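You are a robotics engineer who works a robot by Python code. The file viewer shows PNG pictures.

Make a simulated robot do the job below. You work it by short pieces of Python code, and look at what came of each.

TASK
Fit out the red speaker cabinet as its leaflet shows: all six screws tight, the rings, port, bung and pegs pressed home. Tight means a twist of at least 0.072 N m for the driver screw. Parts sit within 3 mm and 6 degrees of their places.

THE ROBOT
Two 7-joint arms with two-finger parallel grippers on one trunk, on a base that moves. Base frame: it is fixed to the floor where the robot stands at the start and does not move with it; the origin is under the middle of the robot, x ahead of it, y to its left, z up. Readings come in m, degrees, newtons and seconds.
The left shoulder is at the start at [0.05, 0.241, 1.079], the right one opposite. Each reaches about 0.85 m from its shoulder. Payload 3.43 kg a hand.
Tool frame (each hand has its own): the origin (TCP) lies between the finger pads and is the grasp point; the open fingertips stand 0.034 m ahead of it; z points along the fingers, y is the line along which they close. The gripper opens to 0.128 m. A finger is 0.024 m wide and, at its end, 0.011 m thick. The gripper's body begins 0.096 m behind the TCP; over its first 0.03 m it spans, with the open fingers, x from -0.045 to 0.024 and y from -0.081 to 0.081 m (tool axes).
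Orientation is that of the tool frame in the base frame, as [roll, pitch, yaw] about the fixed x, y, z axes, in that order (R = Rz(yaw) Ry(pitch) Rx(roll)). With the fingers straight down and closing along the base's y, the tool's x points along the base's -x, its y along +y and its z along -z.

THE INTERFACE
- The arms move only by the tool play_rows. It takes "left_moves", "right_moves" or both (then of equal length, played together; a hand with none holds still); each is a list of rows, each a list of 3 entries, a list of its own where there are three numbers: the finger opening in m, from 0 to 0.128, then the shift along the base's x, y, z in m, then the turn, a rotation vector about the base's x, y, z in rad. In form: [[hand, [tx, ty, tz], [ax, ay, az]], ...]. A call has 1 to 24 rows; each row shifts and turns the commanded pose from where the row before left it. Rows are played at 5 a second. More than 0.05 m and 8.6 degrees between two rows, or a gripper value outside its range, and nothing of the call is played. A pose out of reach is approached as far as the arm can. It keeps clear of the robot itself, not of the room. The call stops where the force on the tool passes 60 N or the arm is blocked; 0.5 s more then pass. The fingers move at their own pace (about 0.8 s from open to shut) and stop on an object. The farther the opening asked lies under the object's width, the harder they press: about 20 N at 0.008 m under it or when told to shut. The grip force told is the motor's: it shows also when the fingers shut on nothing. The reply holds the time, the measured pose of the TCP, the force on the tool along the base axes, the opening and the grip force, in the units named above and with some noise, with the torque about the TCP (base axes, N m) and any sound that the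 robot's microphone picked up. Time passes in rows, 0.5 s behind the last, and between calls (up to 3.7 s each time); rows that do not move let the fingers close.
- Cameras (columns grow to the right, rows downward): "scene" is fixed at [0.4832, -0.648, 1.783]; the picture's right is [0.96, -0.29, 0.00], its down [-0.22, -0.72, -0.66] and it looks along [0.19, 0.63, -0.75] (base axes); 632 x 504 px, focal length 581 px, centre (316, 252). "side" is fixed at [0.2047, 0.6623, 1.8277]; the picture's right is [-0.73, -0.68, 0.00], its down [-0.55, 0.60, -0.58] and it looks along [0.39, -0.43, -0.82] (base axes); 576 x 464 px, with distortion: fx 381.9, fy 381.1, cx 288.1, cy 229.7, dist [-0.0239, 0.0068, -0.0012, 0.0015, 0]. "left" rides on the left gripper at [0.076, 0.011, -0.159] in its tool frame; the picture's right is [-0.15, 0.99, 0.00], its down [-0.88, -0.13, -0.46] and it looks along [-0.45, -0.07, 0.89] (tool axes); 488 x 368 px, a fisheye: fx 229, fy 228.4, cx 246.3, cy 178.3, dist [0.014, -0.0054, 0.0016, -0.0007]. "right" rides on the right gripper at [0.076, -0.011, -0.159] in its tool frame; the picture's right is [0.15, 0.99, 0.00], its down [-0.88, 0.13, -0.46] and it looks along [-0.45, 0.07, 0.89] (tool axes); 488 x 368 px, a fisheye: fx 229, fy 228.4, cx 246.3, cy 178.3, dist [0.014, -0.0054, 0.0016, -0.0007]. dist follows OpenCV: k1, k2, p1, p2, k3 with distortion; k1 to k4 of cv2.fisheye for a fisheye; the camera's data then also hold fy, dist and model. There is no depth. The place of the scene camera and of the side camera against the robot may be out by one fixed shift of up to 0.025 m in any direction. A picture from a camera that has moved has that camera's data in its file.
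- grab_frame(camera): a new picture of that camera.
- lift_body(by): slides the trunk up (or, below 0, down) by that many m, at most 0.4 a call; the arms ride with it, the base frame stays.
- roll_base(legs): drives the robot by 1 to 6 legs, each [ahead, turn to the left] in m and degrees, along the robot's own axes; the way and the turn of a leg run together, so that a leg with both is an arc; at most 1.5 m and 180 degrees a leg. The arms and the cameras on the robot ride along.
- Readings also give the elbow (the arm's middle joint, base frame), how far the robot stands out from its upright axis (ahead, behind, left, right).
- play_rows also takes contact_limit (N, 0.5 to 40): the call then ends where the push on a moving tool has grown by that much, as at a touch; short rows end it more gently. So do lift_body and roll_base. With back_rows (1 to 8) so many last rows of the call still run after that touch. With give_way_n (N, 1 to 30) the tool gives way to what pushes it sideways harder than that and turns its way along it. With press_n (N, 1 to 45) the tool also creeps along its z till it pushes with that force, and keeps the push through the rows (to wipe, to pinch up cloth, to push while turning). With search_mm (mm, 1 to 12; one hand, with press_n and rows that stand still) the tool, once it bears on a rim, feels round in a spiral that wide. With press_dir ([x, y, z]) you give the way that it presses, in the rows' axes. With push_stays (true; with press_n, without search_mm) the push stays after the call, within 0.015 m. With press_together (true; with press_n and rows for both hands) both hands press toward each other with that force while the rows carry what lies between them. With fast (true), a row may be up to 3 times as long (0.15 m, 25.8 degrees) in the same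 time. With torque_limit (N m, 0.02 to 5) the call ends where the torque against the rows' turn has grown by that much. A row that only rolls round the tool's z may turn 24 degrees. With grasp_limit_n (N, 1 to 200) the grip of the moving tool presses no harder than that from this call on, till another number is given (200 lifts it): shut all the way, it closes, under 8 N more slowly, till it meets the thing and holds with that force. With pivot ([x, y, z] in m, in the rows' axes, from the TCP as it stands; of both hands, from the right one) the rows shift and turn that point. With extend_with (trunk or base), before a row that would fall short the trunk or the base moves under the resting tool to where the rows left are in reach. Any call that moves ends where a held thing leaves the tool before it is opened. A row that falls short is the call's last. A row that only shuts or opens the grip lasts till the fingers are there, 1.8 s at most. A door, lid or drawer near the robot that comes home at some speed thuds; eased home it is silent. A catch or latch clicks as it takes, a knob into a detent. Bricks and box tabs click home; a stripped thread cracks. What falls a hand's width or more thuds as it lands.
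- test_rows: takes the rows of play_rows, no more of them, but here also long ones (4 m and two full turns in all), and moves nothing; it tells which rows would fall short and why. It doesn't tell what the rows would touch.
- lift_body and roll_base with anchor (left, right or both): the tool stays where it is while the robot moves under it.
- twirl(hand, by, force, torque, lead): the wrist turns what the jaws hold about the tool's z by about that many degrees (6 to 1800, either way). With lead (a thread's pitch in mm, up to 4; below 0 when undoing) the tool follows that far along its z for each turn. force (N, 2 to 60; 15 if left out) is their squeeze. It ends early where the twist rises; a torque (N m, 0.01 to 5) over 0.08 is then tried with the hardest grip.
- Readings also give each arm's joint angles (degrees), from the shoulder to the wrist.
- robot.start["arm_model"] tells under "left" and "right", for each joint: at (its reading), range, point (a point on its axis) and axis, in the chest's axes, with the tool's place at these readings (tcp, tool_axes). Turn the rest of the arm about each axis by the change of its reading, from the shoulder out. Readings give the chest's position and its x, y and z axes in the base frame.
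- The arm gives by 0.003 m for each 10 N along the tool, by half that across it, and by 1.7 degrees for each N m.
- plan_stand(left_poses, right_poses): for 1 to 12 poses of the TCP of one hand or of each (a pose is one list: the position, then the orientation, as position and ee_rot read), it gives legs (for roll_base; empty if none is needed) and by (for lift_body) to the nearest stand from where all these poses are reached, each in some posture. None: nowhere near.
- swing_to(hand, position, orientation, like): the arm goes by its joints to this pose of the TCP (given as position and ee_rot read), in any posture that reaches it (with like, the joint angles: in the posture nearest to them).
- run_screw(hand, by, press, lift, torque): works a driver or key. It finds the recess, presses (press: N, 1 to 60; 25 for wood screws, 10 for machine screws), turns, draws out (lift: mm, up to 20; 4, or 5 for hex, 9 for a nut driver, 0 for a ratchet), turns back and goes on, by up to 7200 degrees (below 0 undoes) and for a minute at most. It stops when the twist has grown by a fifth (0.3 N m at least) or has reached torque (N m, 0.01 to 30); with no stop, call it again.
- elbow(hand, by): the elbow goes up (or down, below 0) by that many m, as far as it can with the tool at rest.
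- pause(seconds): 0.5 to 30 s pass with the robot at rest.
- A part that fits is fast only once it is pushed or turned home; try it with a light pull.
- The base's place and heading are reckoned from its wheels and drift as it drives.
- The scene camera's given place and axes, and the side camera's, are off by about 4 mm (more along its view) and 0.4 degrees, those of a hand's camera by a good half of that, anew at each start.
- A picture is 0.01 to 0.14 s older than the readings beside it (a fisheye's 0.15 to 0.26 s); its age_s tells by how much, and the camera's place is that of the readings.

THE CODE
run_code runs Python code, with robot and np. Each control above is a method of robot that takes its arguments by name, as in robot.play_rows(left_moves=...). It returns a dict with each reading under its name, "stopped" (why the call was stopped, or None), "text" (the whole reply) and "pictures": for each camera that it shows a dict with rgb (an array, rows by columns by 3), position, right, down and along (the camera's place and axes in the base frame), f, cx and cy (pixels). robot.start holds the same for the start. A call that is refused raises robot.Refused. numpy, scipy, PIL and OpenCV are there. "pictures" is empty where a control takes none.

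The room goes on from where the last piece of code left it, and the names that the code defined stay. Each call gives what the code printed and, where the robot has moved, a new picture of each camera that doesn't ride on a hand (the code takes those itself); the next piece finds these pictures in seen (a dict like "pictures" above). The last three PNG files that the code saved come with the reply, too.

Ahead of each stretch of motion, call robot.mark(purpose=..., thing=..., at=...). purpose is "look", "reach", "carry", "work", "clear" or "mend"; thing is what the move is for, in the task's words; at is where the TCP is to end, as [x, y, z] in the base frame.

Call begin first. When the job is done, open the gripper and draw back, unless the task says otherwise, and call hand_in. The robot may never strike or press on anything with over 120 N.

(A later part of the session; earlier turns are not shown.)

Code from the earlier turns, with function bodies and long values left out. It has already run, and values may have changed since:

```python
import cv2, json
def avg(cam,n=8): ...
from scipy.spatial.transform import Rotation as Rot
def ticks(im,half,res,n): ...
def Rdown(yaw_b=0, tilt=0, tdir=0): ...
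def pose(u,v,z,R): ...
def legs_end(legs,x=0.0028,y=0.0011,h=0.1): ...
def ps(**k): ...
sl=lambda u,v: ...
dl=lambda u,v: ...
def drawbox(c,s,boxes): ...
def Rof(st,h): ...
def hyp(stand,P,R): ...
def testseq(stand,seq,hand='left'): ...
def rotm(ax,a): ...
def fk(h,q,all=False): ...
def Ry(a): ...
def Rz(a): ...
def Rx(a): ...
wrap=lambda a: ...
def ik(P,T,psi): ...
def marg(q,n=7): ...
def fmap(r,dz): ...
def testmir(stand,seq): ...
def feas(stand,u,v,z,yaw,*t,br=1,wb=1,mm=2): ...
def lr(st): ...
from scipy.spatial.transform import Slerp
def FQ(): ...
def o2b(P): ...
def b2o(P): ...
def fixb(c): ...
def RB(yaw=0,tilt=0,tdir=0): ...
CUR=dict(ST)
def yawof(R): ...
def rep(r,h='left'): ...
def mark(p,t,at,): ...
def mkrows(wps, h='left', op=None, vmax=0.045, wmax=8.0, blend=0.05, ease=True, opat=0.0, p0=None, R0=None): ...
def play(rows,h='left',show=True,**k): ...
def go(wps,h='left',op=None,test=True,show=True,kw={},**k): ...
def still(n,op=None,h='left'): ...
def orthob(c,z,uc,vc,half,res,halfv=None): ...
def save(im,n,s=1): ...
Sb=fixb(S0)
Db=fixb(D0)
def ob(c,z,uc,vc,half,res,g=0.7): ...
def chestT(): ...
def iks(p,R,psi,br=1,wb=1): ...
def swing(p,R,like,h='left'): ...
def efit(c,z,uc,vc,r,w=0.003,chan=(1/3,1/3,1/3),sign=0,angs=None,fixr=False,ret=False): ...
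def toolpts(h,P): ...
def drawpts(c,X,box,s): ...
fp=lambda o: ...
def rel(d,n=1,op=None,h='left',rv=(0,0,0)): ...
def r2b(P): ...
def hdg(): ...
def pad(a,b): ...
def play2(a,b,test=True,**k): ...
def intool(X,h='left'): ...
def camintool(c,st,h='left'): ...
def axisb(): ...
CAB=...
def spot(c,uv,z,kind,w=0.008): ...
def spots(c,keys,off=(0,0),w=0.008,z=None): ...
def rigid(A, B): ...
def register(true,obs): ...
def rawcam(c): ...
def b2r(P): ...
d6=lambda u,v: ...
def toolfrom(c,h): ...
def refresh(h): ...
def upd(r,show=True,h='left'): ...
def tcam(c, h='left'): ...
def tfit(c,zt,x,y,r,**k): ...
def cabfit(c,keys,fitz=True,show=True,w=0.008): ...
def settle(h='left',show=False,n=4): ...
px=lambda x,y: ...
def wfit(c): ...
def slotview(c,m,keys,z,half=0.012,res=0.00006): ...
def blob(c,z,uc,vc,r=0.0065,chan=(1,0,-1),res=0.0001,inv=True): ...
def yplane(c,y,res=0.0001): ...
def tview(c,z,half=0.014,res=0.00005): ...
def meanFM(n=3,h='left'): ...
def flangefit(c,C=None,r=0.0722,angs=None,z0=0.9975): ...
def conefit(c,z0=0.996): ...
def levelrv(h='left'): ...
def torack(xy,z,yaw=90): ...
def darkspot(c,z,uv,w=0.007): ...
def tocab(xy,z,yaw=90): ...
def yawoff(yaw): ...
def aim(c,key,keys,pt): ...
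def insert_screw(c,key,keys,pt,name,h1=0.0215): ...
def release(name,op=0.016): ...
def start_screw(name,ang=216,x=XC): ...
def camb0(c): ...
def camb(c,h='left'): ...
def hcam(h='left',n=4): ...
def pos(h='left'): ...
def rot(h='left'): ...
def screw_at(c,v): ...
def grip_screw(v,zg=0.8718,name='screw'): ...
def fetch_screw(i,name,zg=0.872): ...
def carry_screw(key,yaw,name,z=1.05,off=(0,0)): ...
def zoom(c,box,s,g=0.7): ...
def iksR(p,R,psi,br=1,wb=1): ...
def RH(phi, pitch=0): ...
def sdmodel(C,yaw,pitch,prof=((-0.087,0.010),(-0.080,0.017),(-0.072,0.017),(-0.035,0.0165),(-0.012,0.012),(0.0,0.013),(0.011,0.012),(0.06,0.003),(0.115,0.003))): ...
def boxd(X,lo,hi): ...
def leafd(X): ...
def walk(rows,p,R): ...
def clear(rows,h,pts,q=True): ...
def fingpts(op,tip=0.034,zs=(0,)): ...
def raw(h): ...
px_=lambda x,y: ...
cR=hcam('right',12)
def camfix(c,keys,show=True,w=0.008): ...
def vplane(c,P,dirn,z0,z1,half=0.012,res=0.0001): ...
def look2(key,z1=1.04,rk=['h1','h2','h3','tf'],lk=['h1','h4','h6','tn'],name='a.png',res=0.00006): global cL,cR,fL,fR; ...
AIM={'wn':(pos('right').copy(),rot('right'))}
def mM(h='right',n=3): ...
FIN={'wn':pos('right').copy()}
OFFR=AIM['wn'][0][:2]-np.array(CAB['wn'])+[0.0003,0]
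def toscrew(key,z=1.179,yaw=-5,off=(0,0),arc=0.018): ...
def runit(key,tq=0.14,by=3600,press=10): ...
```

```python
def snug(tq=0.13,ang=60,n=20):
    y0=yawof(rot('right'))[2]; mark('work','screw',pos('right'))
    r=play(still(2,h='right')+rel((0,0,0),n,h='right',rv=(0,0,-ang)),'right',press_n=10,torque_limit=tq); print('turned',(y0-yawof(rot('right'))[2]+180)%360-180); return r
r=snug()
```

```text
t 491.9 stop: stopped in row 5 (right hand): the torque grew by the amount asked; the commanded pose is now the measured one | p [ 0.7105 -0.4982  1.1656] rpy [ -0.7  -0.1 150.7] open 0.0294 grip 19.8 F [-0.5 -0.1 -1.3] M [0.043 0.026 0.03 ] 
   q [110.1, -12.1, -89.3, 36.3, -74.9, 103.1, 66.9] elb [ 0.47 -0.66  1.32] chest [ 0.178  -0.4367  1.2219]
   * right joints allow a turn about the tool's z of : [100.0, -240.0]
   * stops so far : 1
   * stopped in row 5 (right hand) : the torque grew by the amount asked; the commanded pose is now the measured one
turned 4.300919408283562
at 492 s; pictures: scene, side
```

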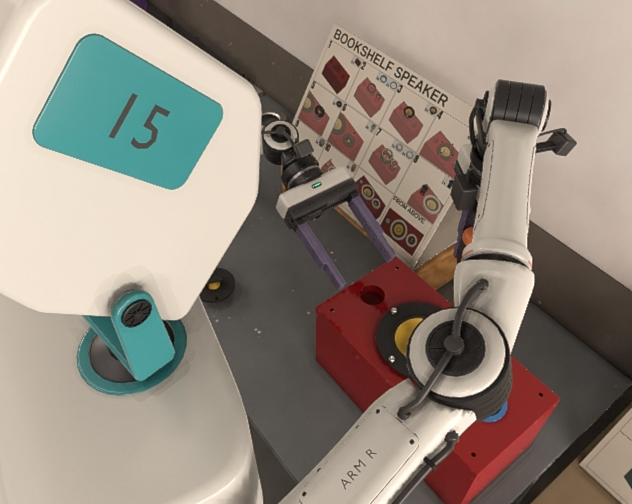

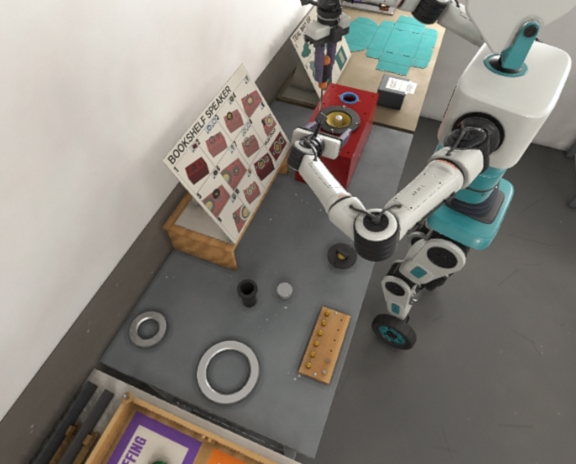

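```python
r=toscrew('wl',z=1.178)
look2('wl',1.05,rk=['h1','h3','h5'],lk=['h1','h4','h6'])
```

```text
t 498.5 stop: None | p [ 0.6438 -0.4357  1.1774] rpy [-0.1  0.2 -5.2] open 0.0294 grip 20.4 F [ 0.4  0.1 -1.9] M [-0.02  -0.024 -0.02 ] 
   q [111.4, -12.0, -83.5, 52.9, -73.9, 103.9, -119.5] elb [ 0.46 -0.66  1.34] chest [ 0.1781 -0.438   1.2246]
   * right joints allow a turn about the tool's z of : [280.0, -50.0]
   * stops so far : 1
cab du,dv mm [0.62 3.6 ] deg -0.222 dz 3.21 {'h1': [0.01, -0.01], 'h4': [-0.06, 0.02], 'h6': [0.06, 0.0]}
cab du,dv mm [-0.51 -1.78] deg -0.203 dz 1.18 {'h1': [0.0, -0.02], 'h3': [-0.0, 0.06], 'h5': [-0.0, -0.04]}
at 499 s; pictures: scene, side, a.png
```

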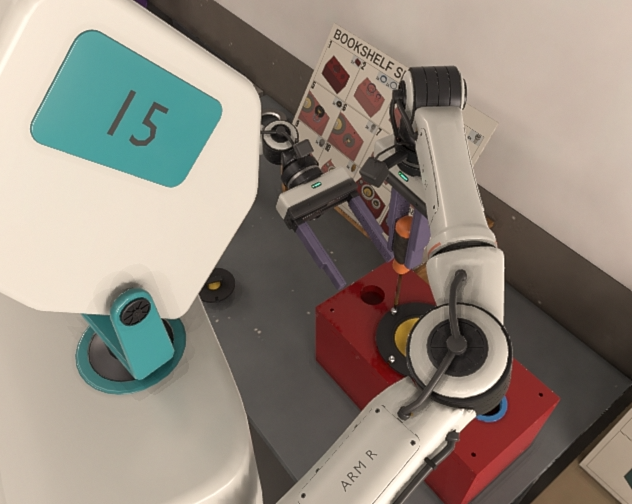

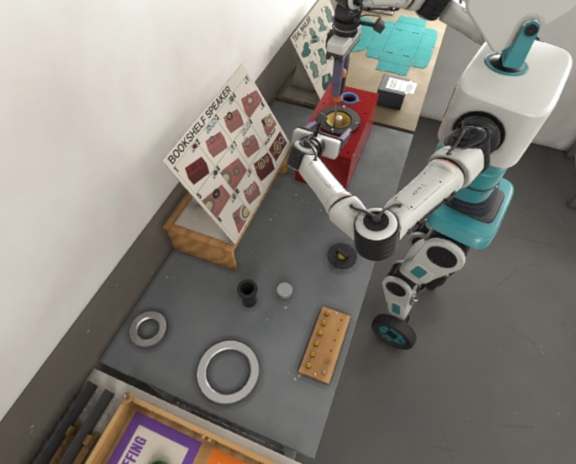

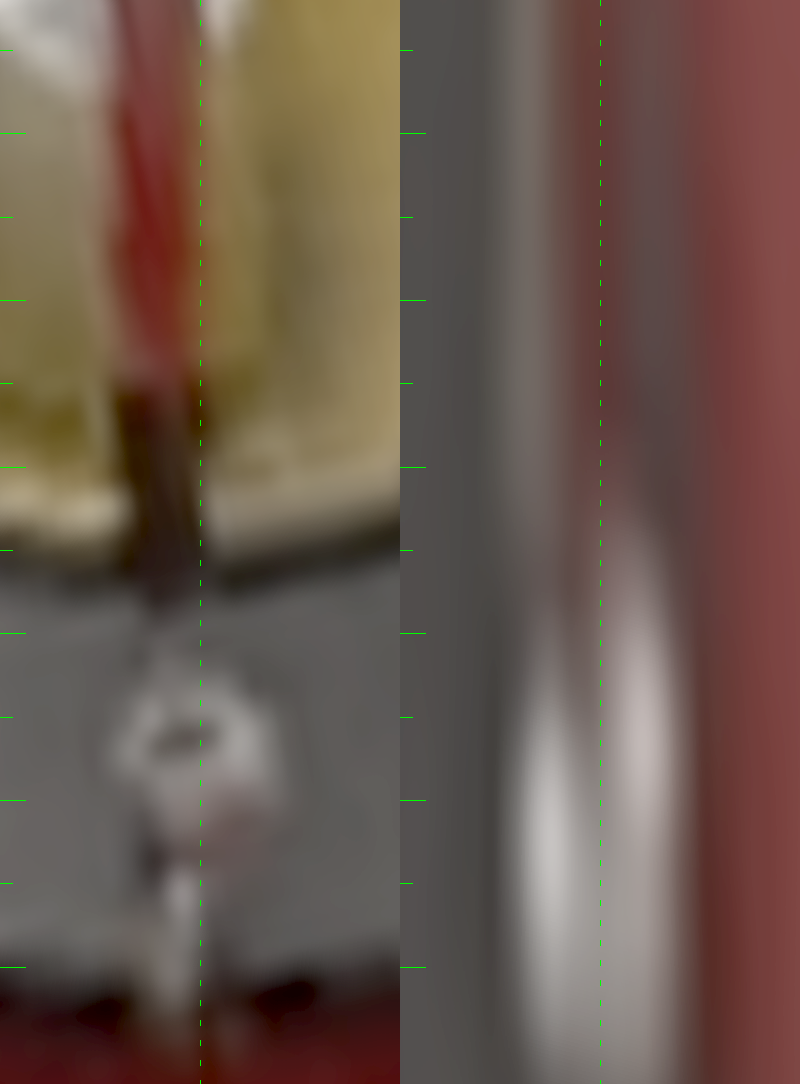

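```python
r=play(rel((0.0016,0.0008,-0.001),1,h='right'),'right')
look2('wl',1.05,rk=['h1','h3','h5'],lk=['h1','h4','h6'],name='b.png')
r=runit('wl')
```

```text
t 499.5 stop: None | p [ 0.6455 -0.4359  1.1765] rpy [ 0.   0.1 -5.1] open 0.0294 grip 20.2 F [-0.7 -0.1 -1. ] M [ 0.006 -0.013 -0.02 ] 
   q [111.2, -12.2, -83.7, 52.4, -74.0, 103.9, -119.8] elb [ 0.46 -0.66  1.33] chest [ 0.1781 -0.438   1.2246]
   * right joints allow a turn about the tool's z of : [270.0, -50.0]
   * stops so far : 1
cab du,dv mm [0.74 3.41] deg -0.199 dz 3.03 {'h1': [0.0, -0.01], 'h4': [-0.04, 0.0], 'h6': [0.04, 0.01]}
cab du,dv mm [ 1.24 -1.24] deg -0.107 dz -0.02 {'h1': [-0.0, -0.02], 'h3': [0.02, 0.05], 'h5': [-0.02, -0.03]}
t 557.3 stop: None | p [ 0.6467 -0.4329  1.1734] rpy [  0.4  -0.5 105.4] open 0.0294 grip 20.3 F [ 0.1 -0.1 -1.8] M [-0.024  0.02  -0.02 ] 
   q [118.1, -12.7, -96.9, 51.4, -59.8, 97.2, 126.3] elb [ 0.45 -0.65  1.36] chest [ 0.1777 -0.4367  1.224 ]
   * stops so far : 1
   * turned : 897.0
cab du,dv mm [0.61 4.09] deg -0.214 dz 3.48 {'h1': [0.02, 0.03], 'h4': [0.04, -0.04], 'h6': [0.09, 0.04], 'tn': [-0.19, -0.04]}
at 557 s; pictures: scene, side, b.png, a.png
```

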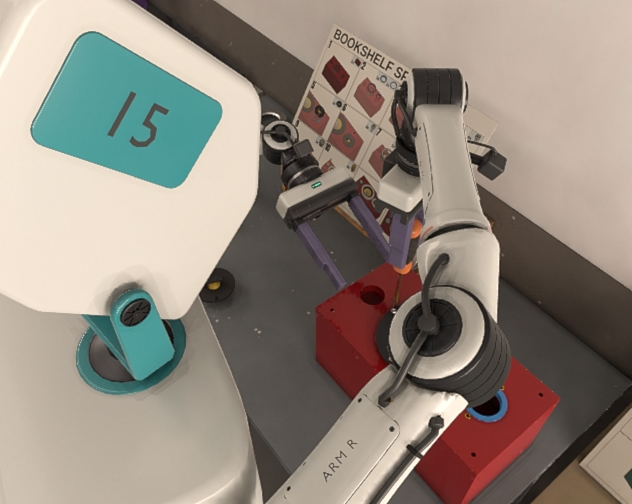

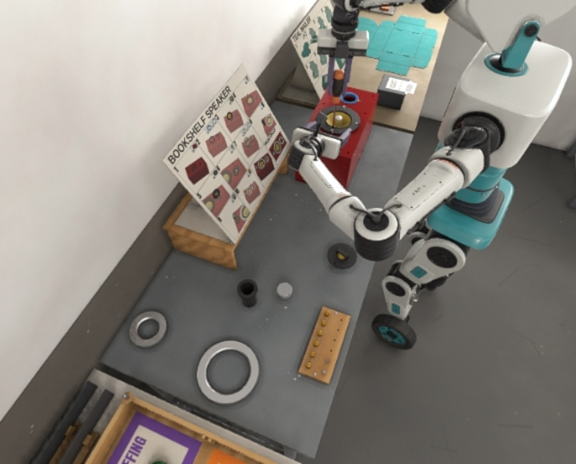

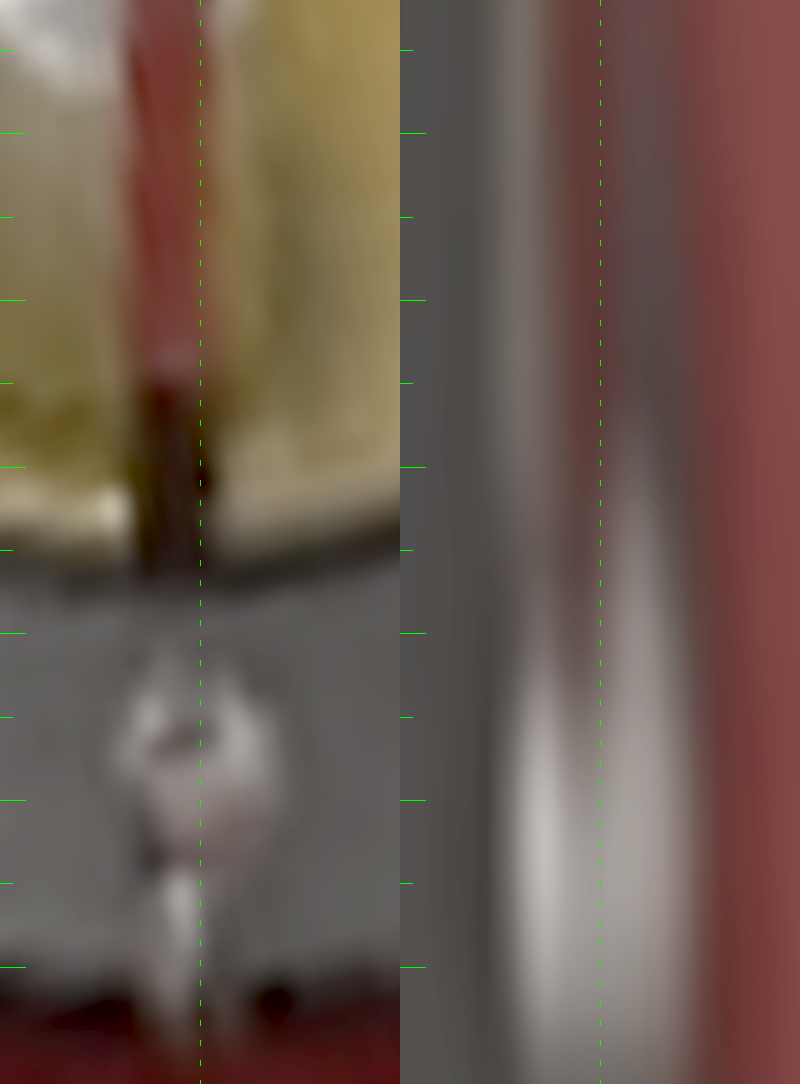

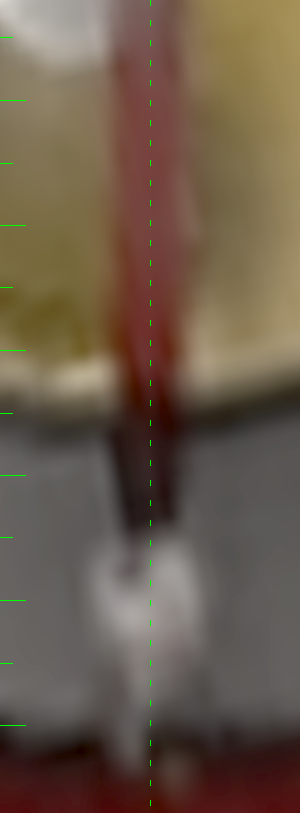

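```python
r=runit('wl')
```

```text
t 593.3 stop: the twist has grown | p [ 0.6459 -0.4332  1.1639] rpy [  -0.4    0.1 -140.7] open 0.0294 grip 20.2 F [-0.4  0.6  0.4] M [ 0.079  0.066 -0.01 ] 
   q [110.7, -11.3, -85.6, 54.4, -73.0, 101.4, 16.4] elb [ 0.47 -0.67  1.33] chest [ 0.1793 -0.4376  1.2258]
   * stops so far : 1
   * turned : 623.0
cab du,dv mm [0.66 3.11] deg -0.127 dz 3.74 {'h1': [-0.0, -0.07], 'h4': [-0.23, 0.08], 'h6': [-0.04, -0.13], 'tn': [0.93, 0.19]}
at 593 s; pictures: scene, side, a.png
```

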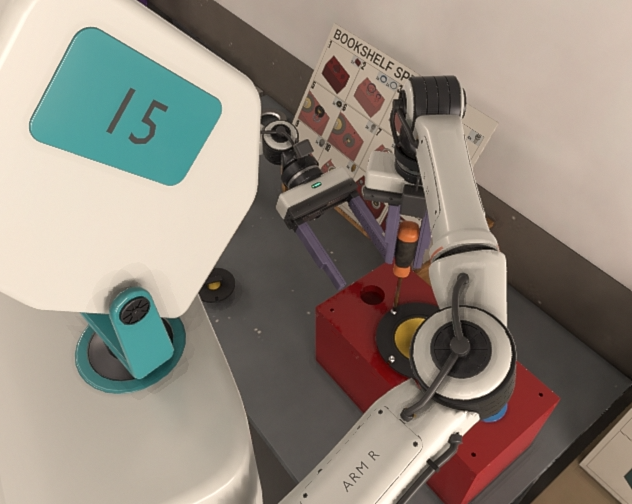

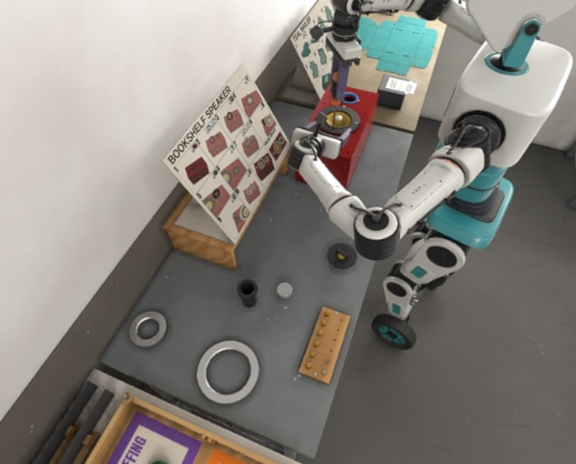

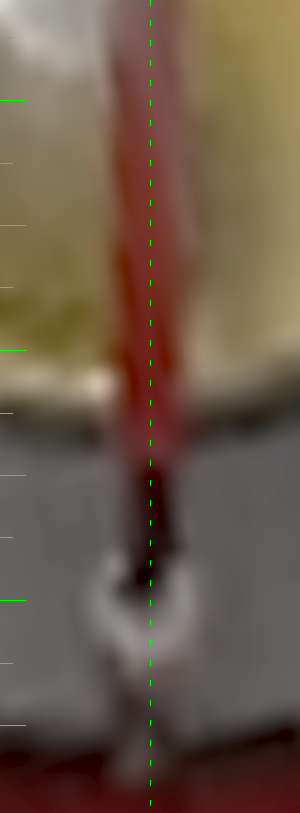

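```python
r=snug()
if r['stopped'] and 'torque' in r['stopped']:
    r=toscrew('wr',z=1.178,off=(0.0008,0.0008))
    look2('wr',1.05,rk=['h1','h3','h5'],lk=['h1','h4','h6'])
```

```text
t 595.0 stop: stopped in row 7 (right hand): the torque grew by the amount asked; the commanded pose is now the measured one | p [ 0.6449 -0.4331  1.1646] rpy [  -0.2    0.2 -149.9] open 0.0294 grip 20.0 F [ 1.2 -0.3  0.8] M [ 0.008 -0.035  0.03 ] 
   q [111.1, -11.3, -86.2, 54.8, -72.5, 101.1, 25.9] elb [ 0.46 -0.67  1.33] chest [ 0.1795 -0.4373  1.2258]
   * right joints allow a turn about the tool's z of : [150.0, -190.0]
   * stops so far : 1
   * stopped in row 7 (right hand) : the torque grew by the amount asked; the commanded pose is now the measured one
turned 9.240278487415083
t 599.7 stop: None | p [ 0.6462 -0.5623  1.1788] rpy [ 0.  -0.1 -5. ] open 0.0294 grip 20.0 F [-0.9 -0.5 -0.9] M [0.   0.   0.01] 
   q [112.1, 9.4, -88.3, 70.6, -70.9, 101.9, -124.3] elb [ 0.44 -0.78  1.34] chest [ 0.1783 -0.4376  1.2288]
   * right joints allow a turn about the tool's z of : [320.0, -50.0]
   * stops so far : 1
cab du,dv mm [0.54 3.69] deg -0.255 dz 3.23 {'h1': [0.01, -0.01], 'h4': [-0.06, -0.0], 'h6': [0.05, 0.02]}
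cab du,dv mm [-0.3  -2.18] deg -0.142 dz 0.64 {'h1': [0.03, -0.04], 'h3': [-0.05, 0.14], 'h5': [0.03, -0.09]}
at 600 s; pictures: scene, side, a.png
```

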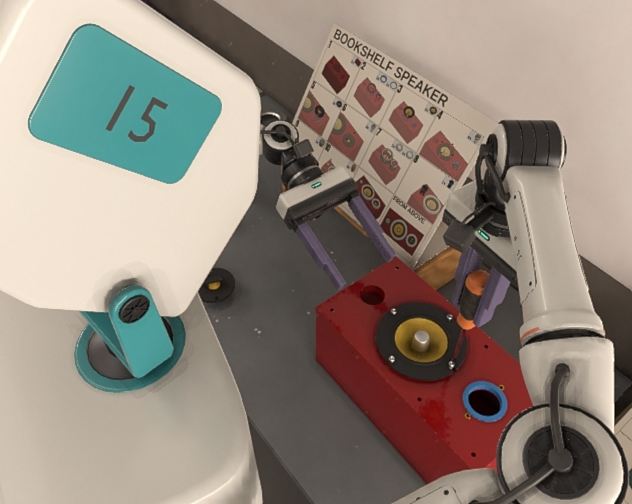

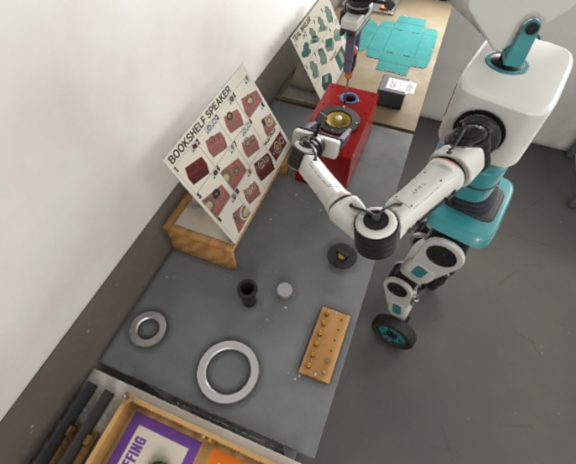

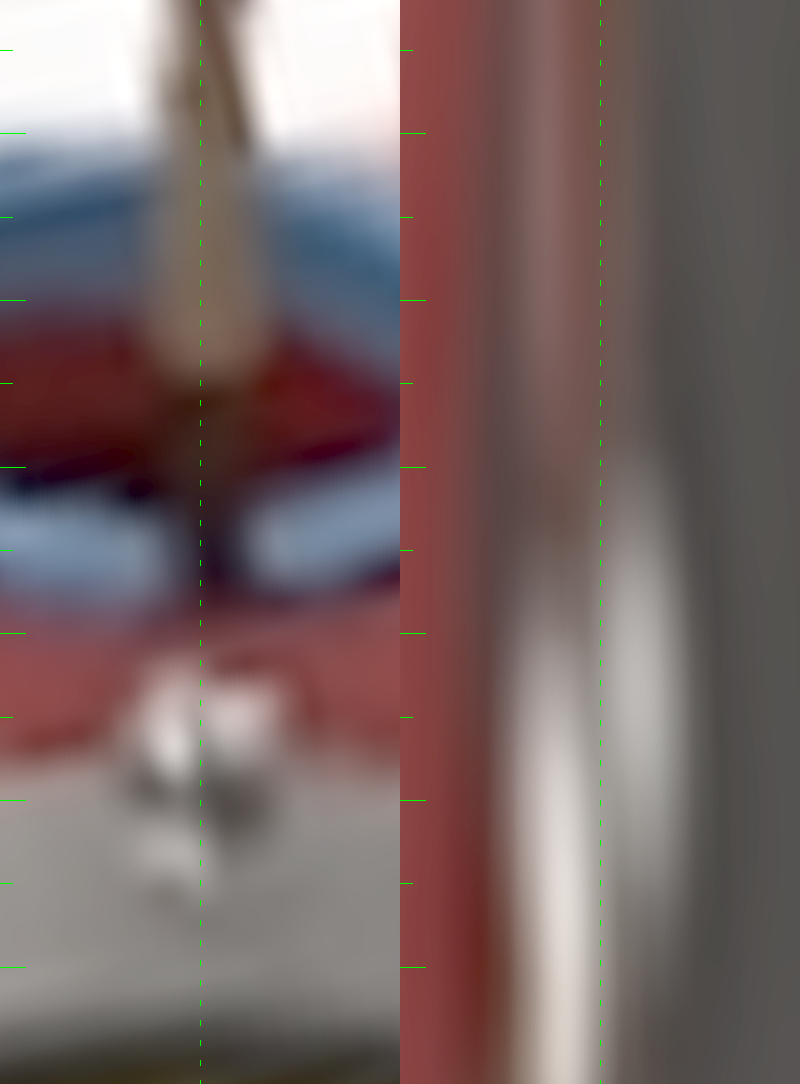

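```python
r=runit('wr')
```

```text
t 661.3 stop: None | p [ 0.6457 -0.562   1.1713] rpy [ 0.1  0.  79.8] open 0.0294 grip 19.9 F [-0.4  0.3 -0.2] M [-0.004 -0.009 -0.03 ] 
   q [125.0, 7.3, -110.2, 71.4, -52.5, 88.8, 145.0] elb [ 0.42 -0.76  1.4 ] chest [ 0.1772 -0.4373  1.2298]
   * stops so far : 1
   * turned : 1028.0
cab du,dv mm [0.8 3.5] deg -0.221 dz 1.47 {'h1': [0.0, -0.04], 'h4': [-0.07, -0.02], 'h6': [-0.08, -0.12], 'tn': [0.16, 0.39]}
at 661 s; pictures: scene, side, a.png
```

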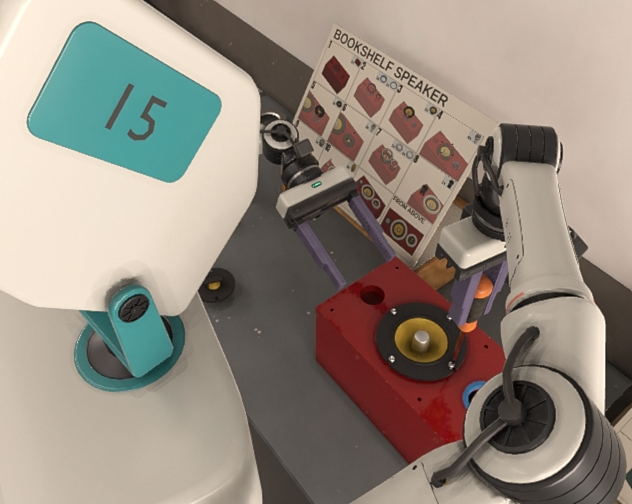

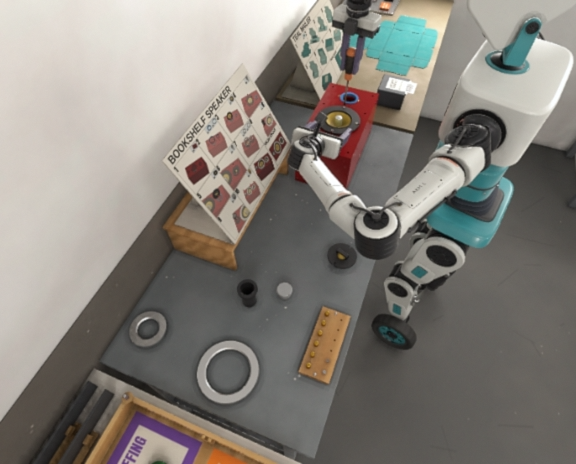

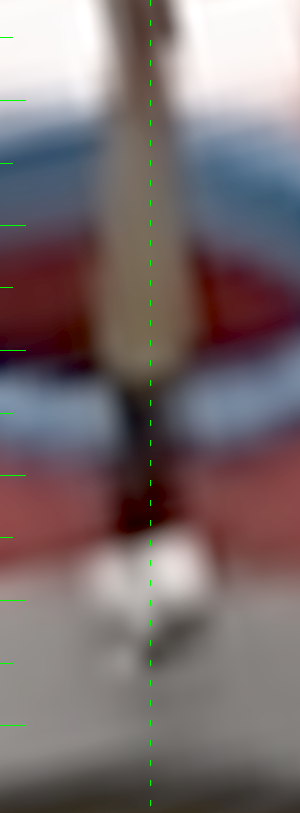

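```python
r=runit('wr')
if r['stopped']=='the twist has grown':
    if CUR['right_joint angles'][6]<130: r=snug()
    else: r=snug(ang=min(60,165-CUR['right_joint angles'][6]),n=10)
```

```text
t 683.4 stop: the twist has grown | p [ 0.6471 -0.5607  1.1643] rpy [ -0.1  -0.6 127.9] open 0.0294 grip 19.6 F [0.1 0.7 0. ] M [ 0.072  0.047 -0.04 ] 
   q [119.3, 9.3, -102.5, 72.3, -59.9, 92.2, 99.8] elb [ 0.43 -0.77  1.38] chest [ 0.1784 -0.4376  1.23  ]
   * stops so far : 1
   * turned : 479.0
cab du,dv mm [0.81 3.24] deg -0.102 dz 0.21 {'h1': [-0.01, -0.01], 'h4': [-0.03, 0.18], 'h6': [0.07, -0.02], 'tn': [-0.01, -0.14]}
t 685.4 stop: stopped in row 8 (right hand): the torque grew by the amount asked; the commanded pose is now the measured one | p [ 0.6444 -0.5603  1.1643] rpy [ -0.1  -0.  117. ] open 0.0294 grip 20.2 F [-0.9  0.5 -0.2] M [0.017 0.015 0.02 ] 
   q [120.3, 9.0, -103.7, 72.8, -59.1, 91.3, 110.8] elb [ 0.43 -0.77  1.38] chest [ 0.1783 -0.4375  1.23  ]
   * right joints allow a turn about the tool's z of : [80.0, -290.0]
   * stops so far : 1
   * stopped in row 8 (right hand) : the torque grew by the amount asked; the commanded pose is now the measured one
turned 10.918148450112767
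at 685 s; pictures: scene, side, a.png
```

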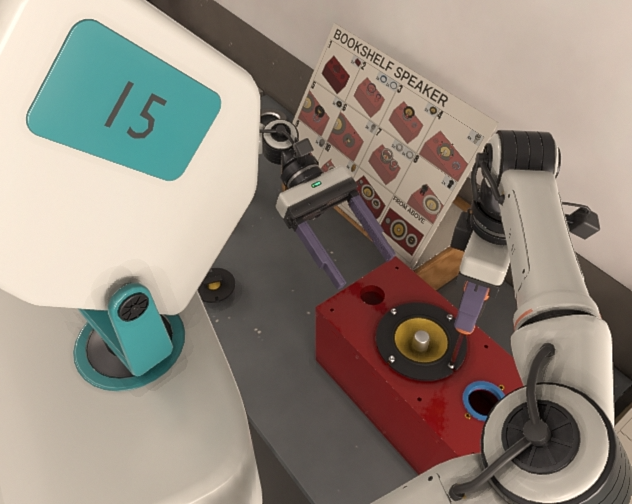

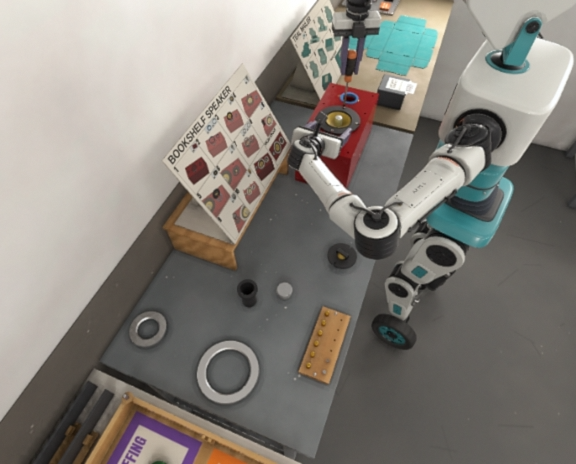

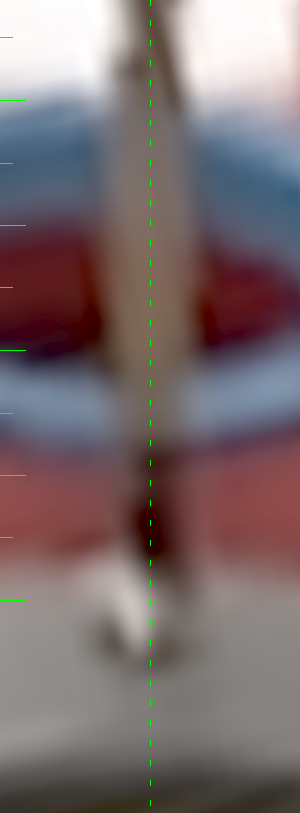

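```python
TWp=np.array([0.492,-0.086]); RT=RB(161)
sl_=Slerp([0,1],Rot.concatenate([rot(),RT]))
wpsL=[((0.57,-0.21,1.03),sl_(0.5)),((0.495,-0.088,0.965),RT),((*TWp,0.93),RT)]
rowsL=mkrows(wpsL,op=0.035,blend=0.06); clear(rowsL,'left',np.array([[0,0.05,0.034],[0,-0.05,0.034]]))
p=pos('right'); y0=yawof(rot('right'))[2]-360
PARK=np.array([0.47,-0.86,1.185])
wpsR=[((p[0],p[1],1.19),None),((0.58,-0.67,1.195),RB(y0+40)),(PARK,RB(y0+110))]
rowsR=mkrows(wpsR,'right',vmax=0.035,blend=0.012); print(len(rowsL),len(rowsR))
a,b=pad(rowsL,rowsR); print(robot.test_rows(left_moves=a,right_moves=b)['text'])
save(ob(Db,0.846,*TWp,0.06,0.0002),'a.png')
```

```text
0 [ 0.634 -0.345  1.072] cab body 0.067 obj 0.067 | leaf 0.098 0.123 [ 65.  79. -75. 110. -30.  50. -81.]
1 [ 0.629 -0.333  1.068] cab body 0.062 obj 0.061 | leaf 0.106 0.123 [ 60.  82. -70. 113. -34.  49. -75.]
2 [ 0.619 -0.312  1.062] cab body 0.051 obj 0.049 | leaf 0.123 0.125 [ 33.  86. -42. 117. -41.  48. -65.]
3 [ 0.608 -0.291  1.055] cab body 0.049 obj 0.050 | leaf 0.140 0.127 [-52.  87.  44. 122. -48.  49. -54.]
4 [ 0.598 -0.27   1.049] cab body 0.055 obj 0.054 | leaf 0.154 0.131 [-81.  83.  75. 125. -54.  50. -44.]
5 [ 0.588 -0.249  1.042] cab body 0.068 obj 0.063 | leaf 0.159 0.136 [-89.  80.  84. 128. -60.  52. -35.]
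6 [ 0.578 -0.228  1.034] cab body 0.084 obj 0.076 | leaf 0.166 0.144 [-92.  77.  88. 131. -65.  55. -26.]
7 [ 0.567 -0.208  1.026] cab body 0.103 obj 0.093 | leaf 0.175 0.155 [-93.  74.  91. 133. -70.  59. -18.]
8 [ 0.556 -0.188  1.017] cab body 0.124 obj 0.111 | leaf 0.186 0.167 [-94.  72.  92. 135. -75.  63. -10.]
9 [ 0.544 -0.168  1.008] cab body 0.145 obj 0.132 | leaf 0.199 0.182 [-94.  71.  92. 137. -79.  67.  -3.]
10 [ 0.532 -0.149  0.997] cab body 0.167 obj 0.152 | leaf 0.212 0.198 [-93.  70.  91. 138. -84.  71.   4.]
11 [ 0.521 -0.13   0.987] cab body 0.190 obj 0.173 | leaf 0.227 0.215 [-92.  70.  89. 139. -88.  76.  10.]
12 [ 0.509 -0.11   0.977] cab body 0.196 obj 0.195 | leaf 0.237 0.232 [-91.  69.  86. 139. -91.  80.  16.]
13 [ 0.498 -0.093  0.965] cab body 0.196 obj 0.215 | leaf 0.243 0.250 [-88.  70.  81. 139. -95.  85.  22.]
14 [ 0.493 -0.087  0.943] cab body 0.194 obj 0.223 | leaf 0.237 0.259 [ -82.   69.   71.  139. -100.   84.   22.]
15 [ 0.492 -0.086  0.93 ] cab body 0.192 obj 0.224 | leaf 0.232 0.262 [ -79.   69.   66.  138. -103.   84.   22.]
15 16
every row is in reach
at 685 s; pictures: scene, side, a.png
```

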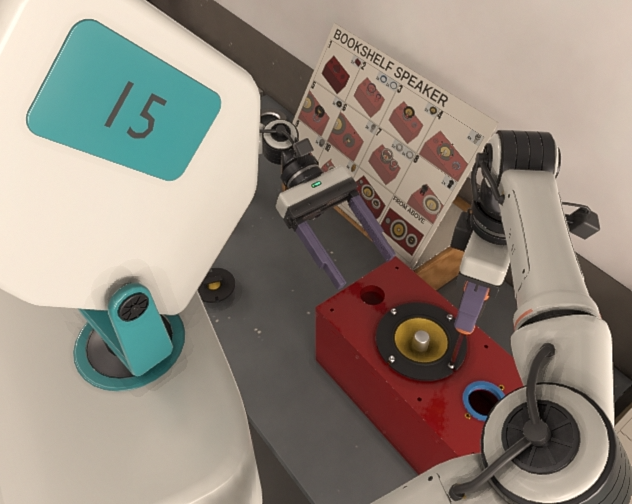

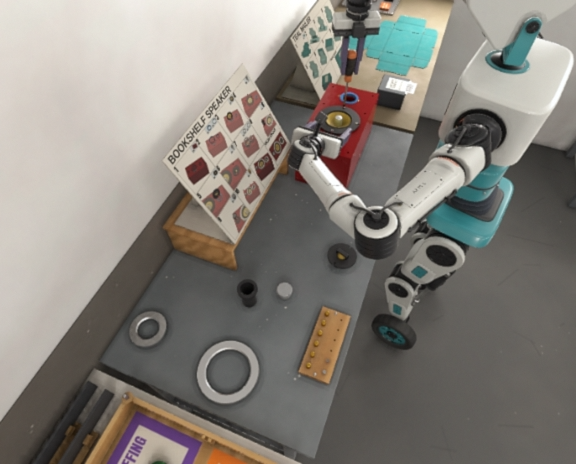

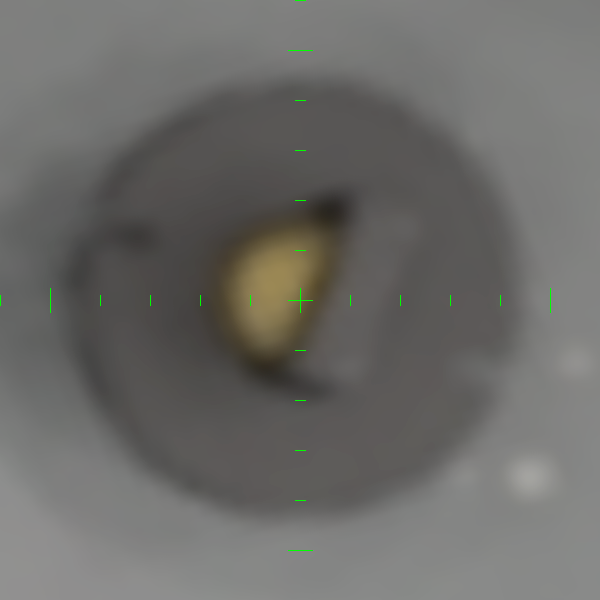

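```python
mark('reach','tweeter',(*TWp,0.93))
r=play2(rowsL,rowsR)
c=settle(n=12); cT0=c
save(c['rgb'],'a.png',2); save(ob(c,0.846,*TWp,0.06,0.00015),'b.png')
```

```text
t 688.9 stop: None | p [ 0.4913 -0.0878  0.9302] rpy [  0.1  -0.  160.8] open 0.0347 grip 0.0 F [0.  0.1 0.3] M [0.007 0.019 0.01 ] 
   q [48.6, 110.8, -71.3, 138.8, -96.5, 66.3, 25.3] elb [0.28 0.09 1.29] chest [ 0.179  -0.4374  1.2222]
   * left joints allow a turn about the tool's z of : [190.0, -140.0]
   * right joints allow a turn about the tool's z of : [190.0, -150.0]
   * stops so far : 1
t None stop: None | p [ 0.4715 -0.8599  1.1853] rpy [   0.1    0.1 -133.1] open 0.0294 grip 19.9 F [-0.  -0.9 -1. ] M [-0.034  0.024  0.06 ] 
   q [120.1, 67.9, -88.7, 106.5, -69.6, 114.1, -16.4] elb [ 0.23 -0.98  1.29] chest [ 0.179  -0.4374  1.2222]
at 689 s; pictures: scene, side, a.png, b.png
```

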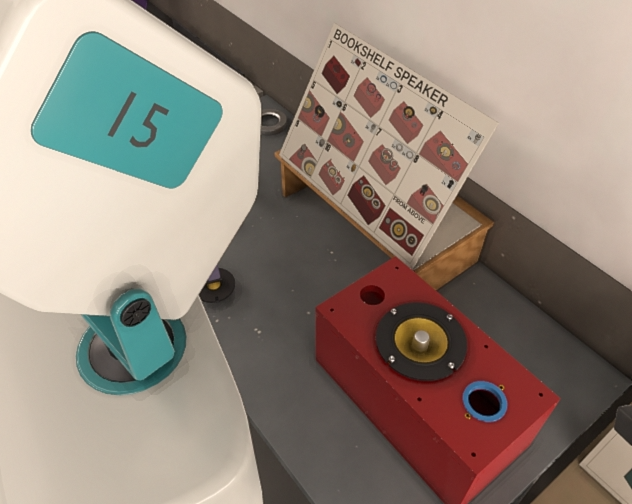

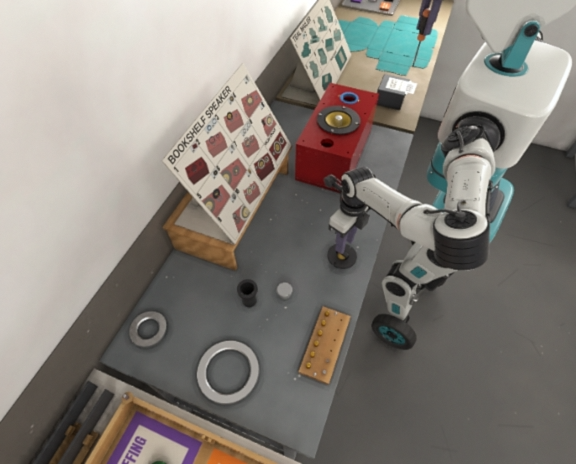

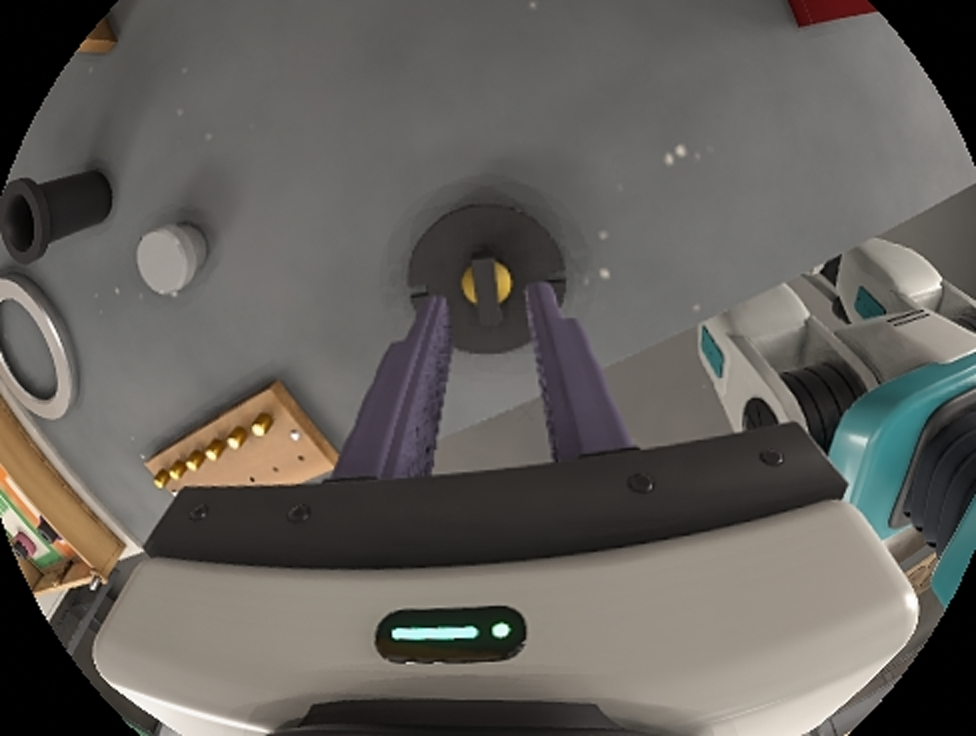

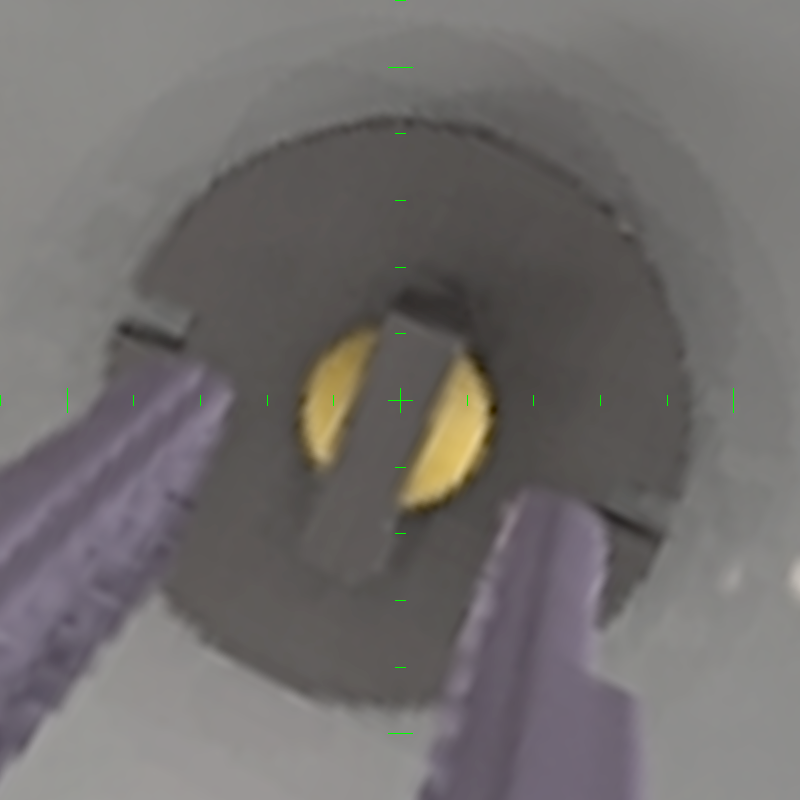

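```python
f=efit(c,0.846,0.490,-0.086,0.044,w=0.003,angs=np.r_[np.arange(-100,60,4),np.arange(150,200,4)]); print(f)
f2=efit(c,0.846,0.490,-0.086,0.0145,w=0.003,chan=(1,0,-1),sign=-1,angs=np.r_[np.arange(25,110,4),np.arange(210,300,4)]); print(f2)
Dn=fixb(avg('side',16))
save(np.hstack([zoom(Db,(322,238,362,278),15),zoom(Sb,(192,262,242,312),12)]),'a.png')
save(zoom(c,(200,95,290,185),10),'b.png')
```

```text
[ 0.49   -0.0856  0.0444  0.1096 52.    ]
[ 0.4897 -0.0854  0.0136  0.0964 45.    ]
at 689 s; pictures: a.png, b.png
```

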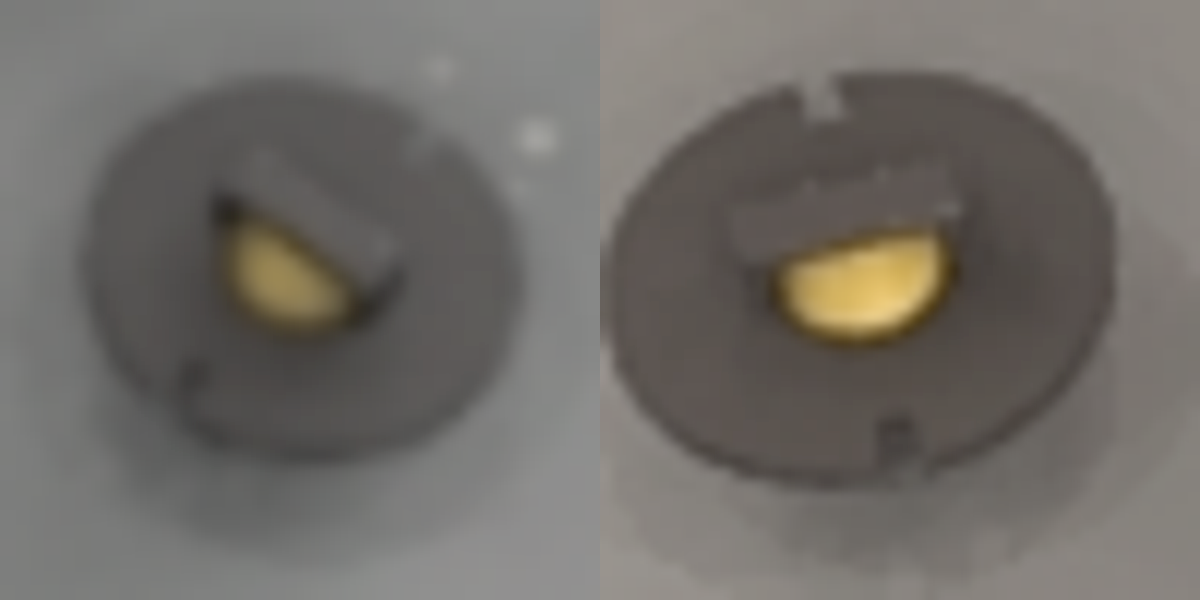

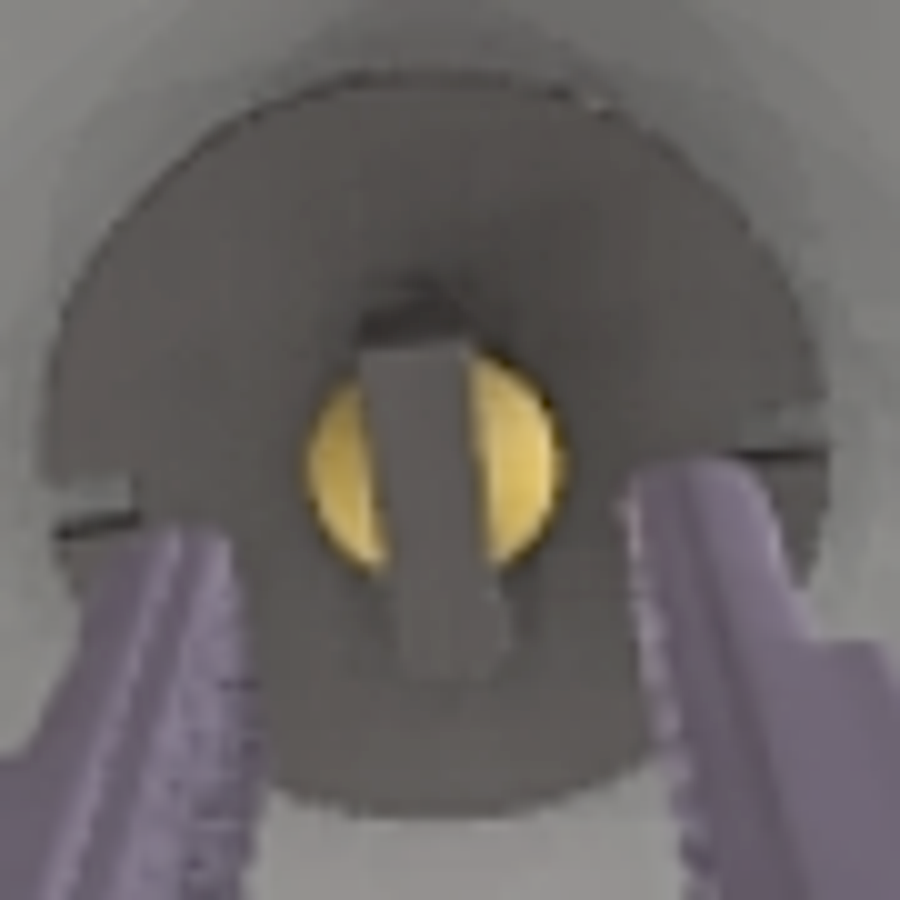

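```python
TWs=f[:2].copy(); Rt=RB(70)
mark('reach','tweeter',(*TWs,0.882))
r=go([((*TWs,0.888),Rt)],op=0.056)
c=settle(n=12)
def tzoom(c,z,half=0.05,res=0.000125):
    im=cv2.convertScaleAbs((orthob(tcam(c),z,0,0,half,res)/255.)**.6*255); return ticks(im,half,res,1)
zt=pos()[2]-0.846
save(tzoom(c,zt),'a.png'); save(tzoom(c,zt-0.017,0.03,0.000075),'b.png')
print(tfit(c,zt,0,0,0.044,angs=np.r_[np.arange(-70,-8,3),np.arange(8,70,3)]))
```

```text
t 692.2 stop: None | p [ 0.4894 -0.0853  0.8877] rpy [ 0.  -0.1 70.2] open 0.0558 grip 0.0 F [ 0.9  0.4 -0.4] M [-0.015  0.017  0.02 ] 
   q [40.5, 107.3, -73.5, 136.5, -104.8, 58.9, -61.5] elb [0.3  0.09 1.28] chest [ 0.1789 -0.4373  1.2217]
   * left joints allow a turn about the tool's z of : [110.0, -230.0]
   * stops so far : 1
[-0.0008 -0.0005  0.044   0.11   42.    ]
at 693 s; pictures: scene, side, a.png, b.png
```

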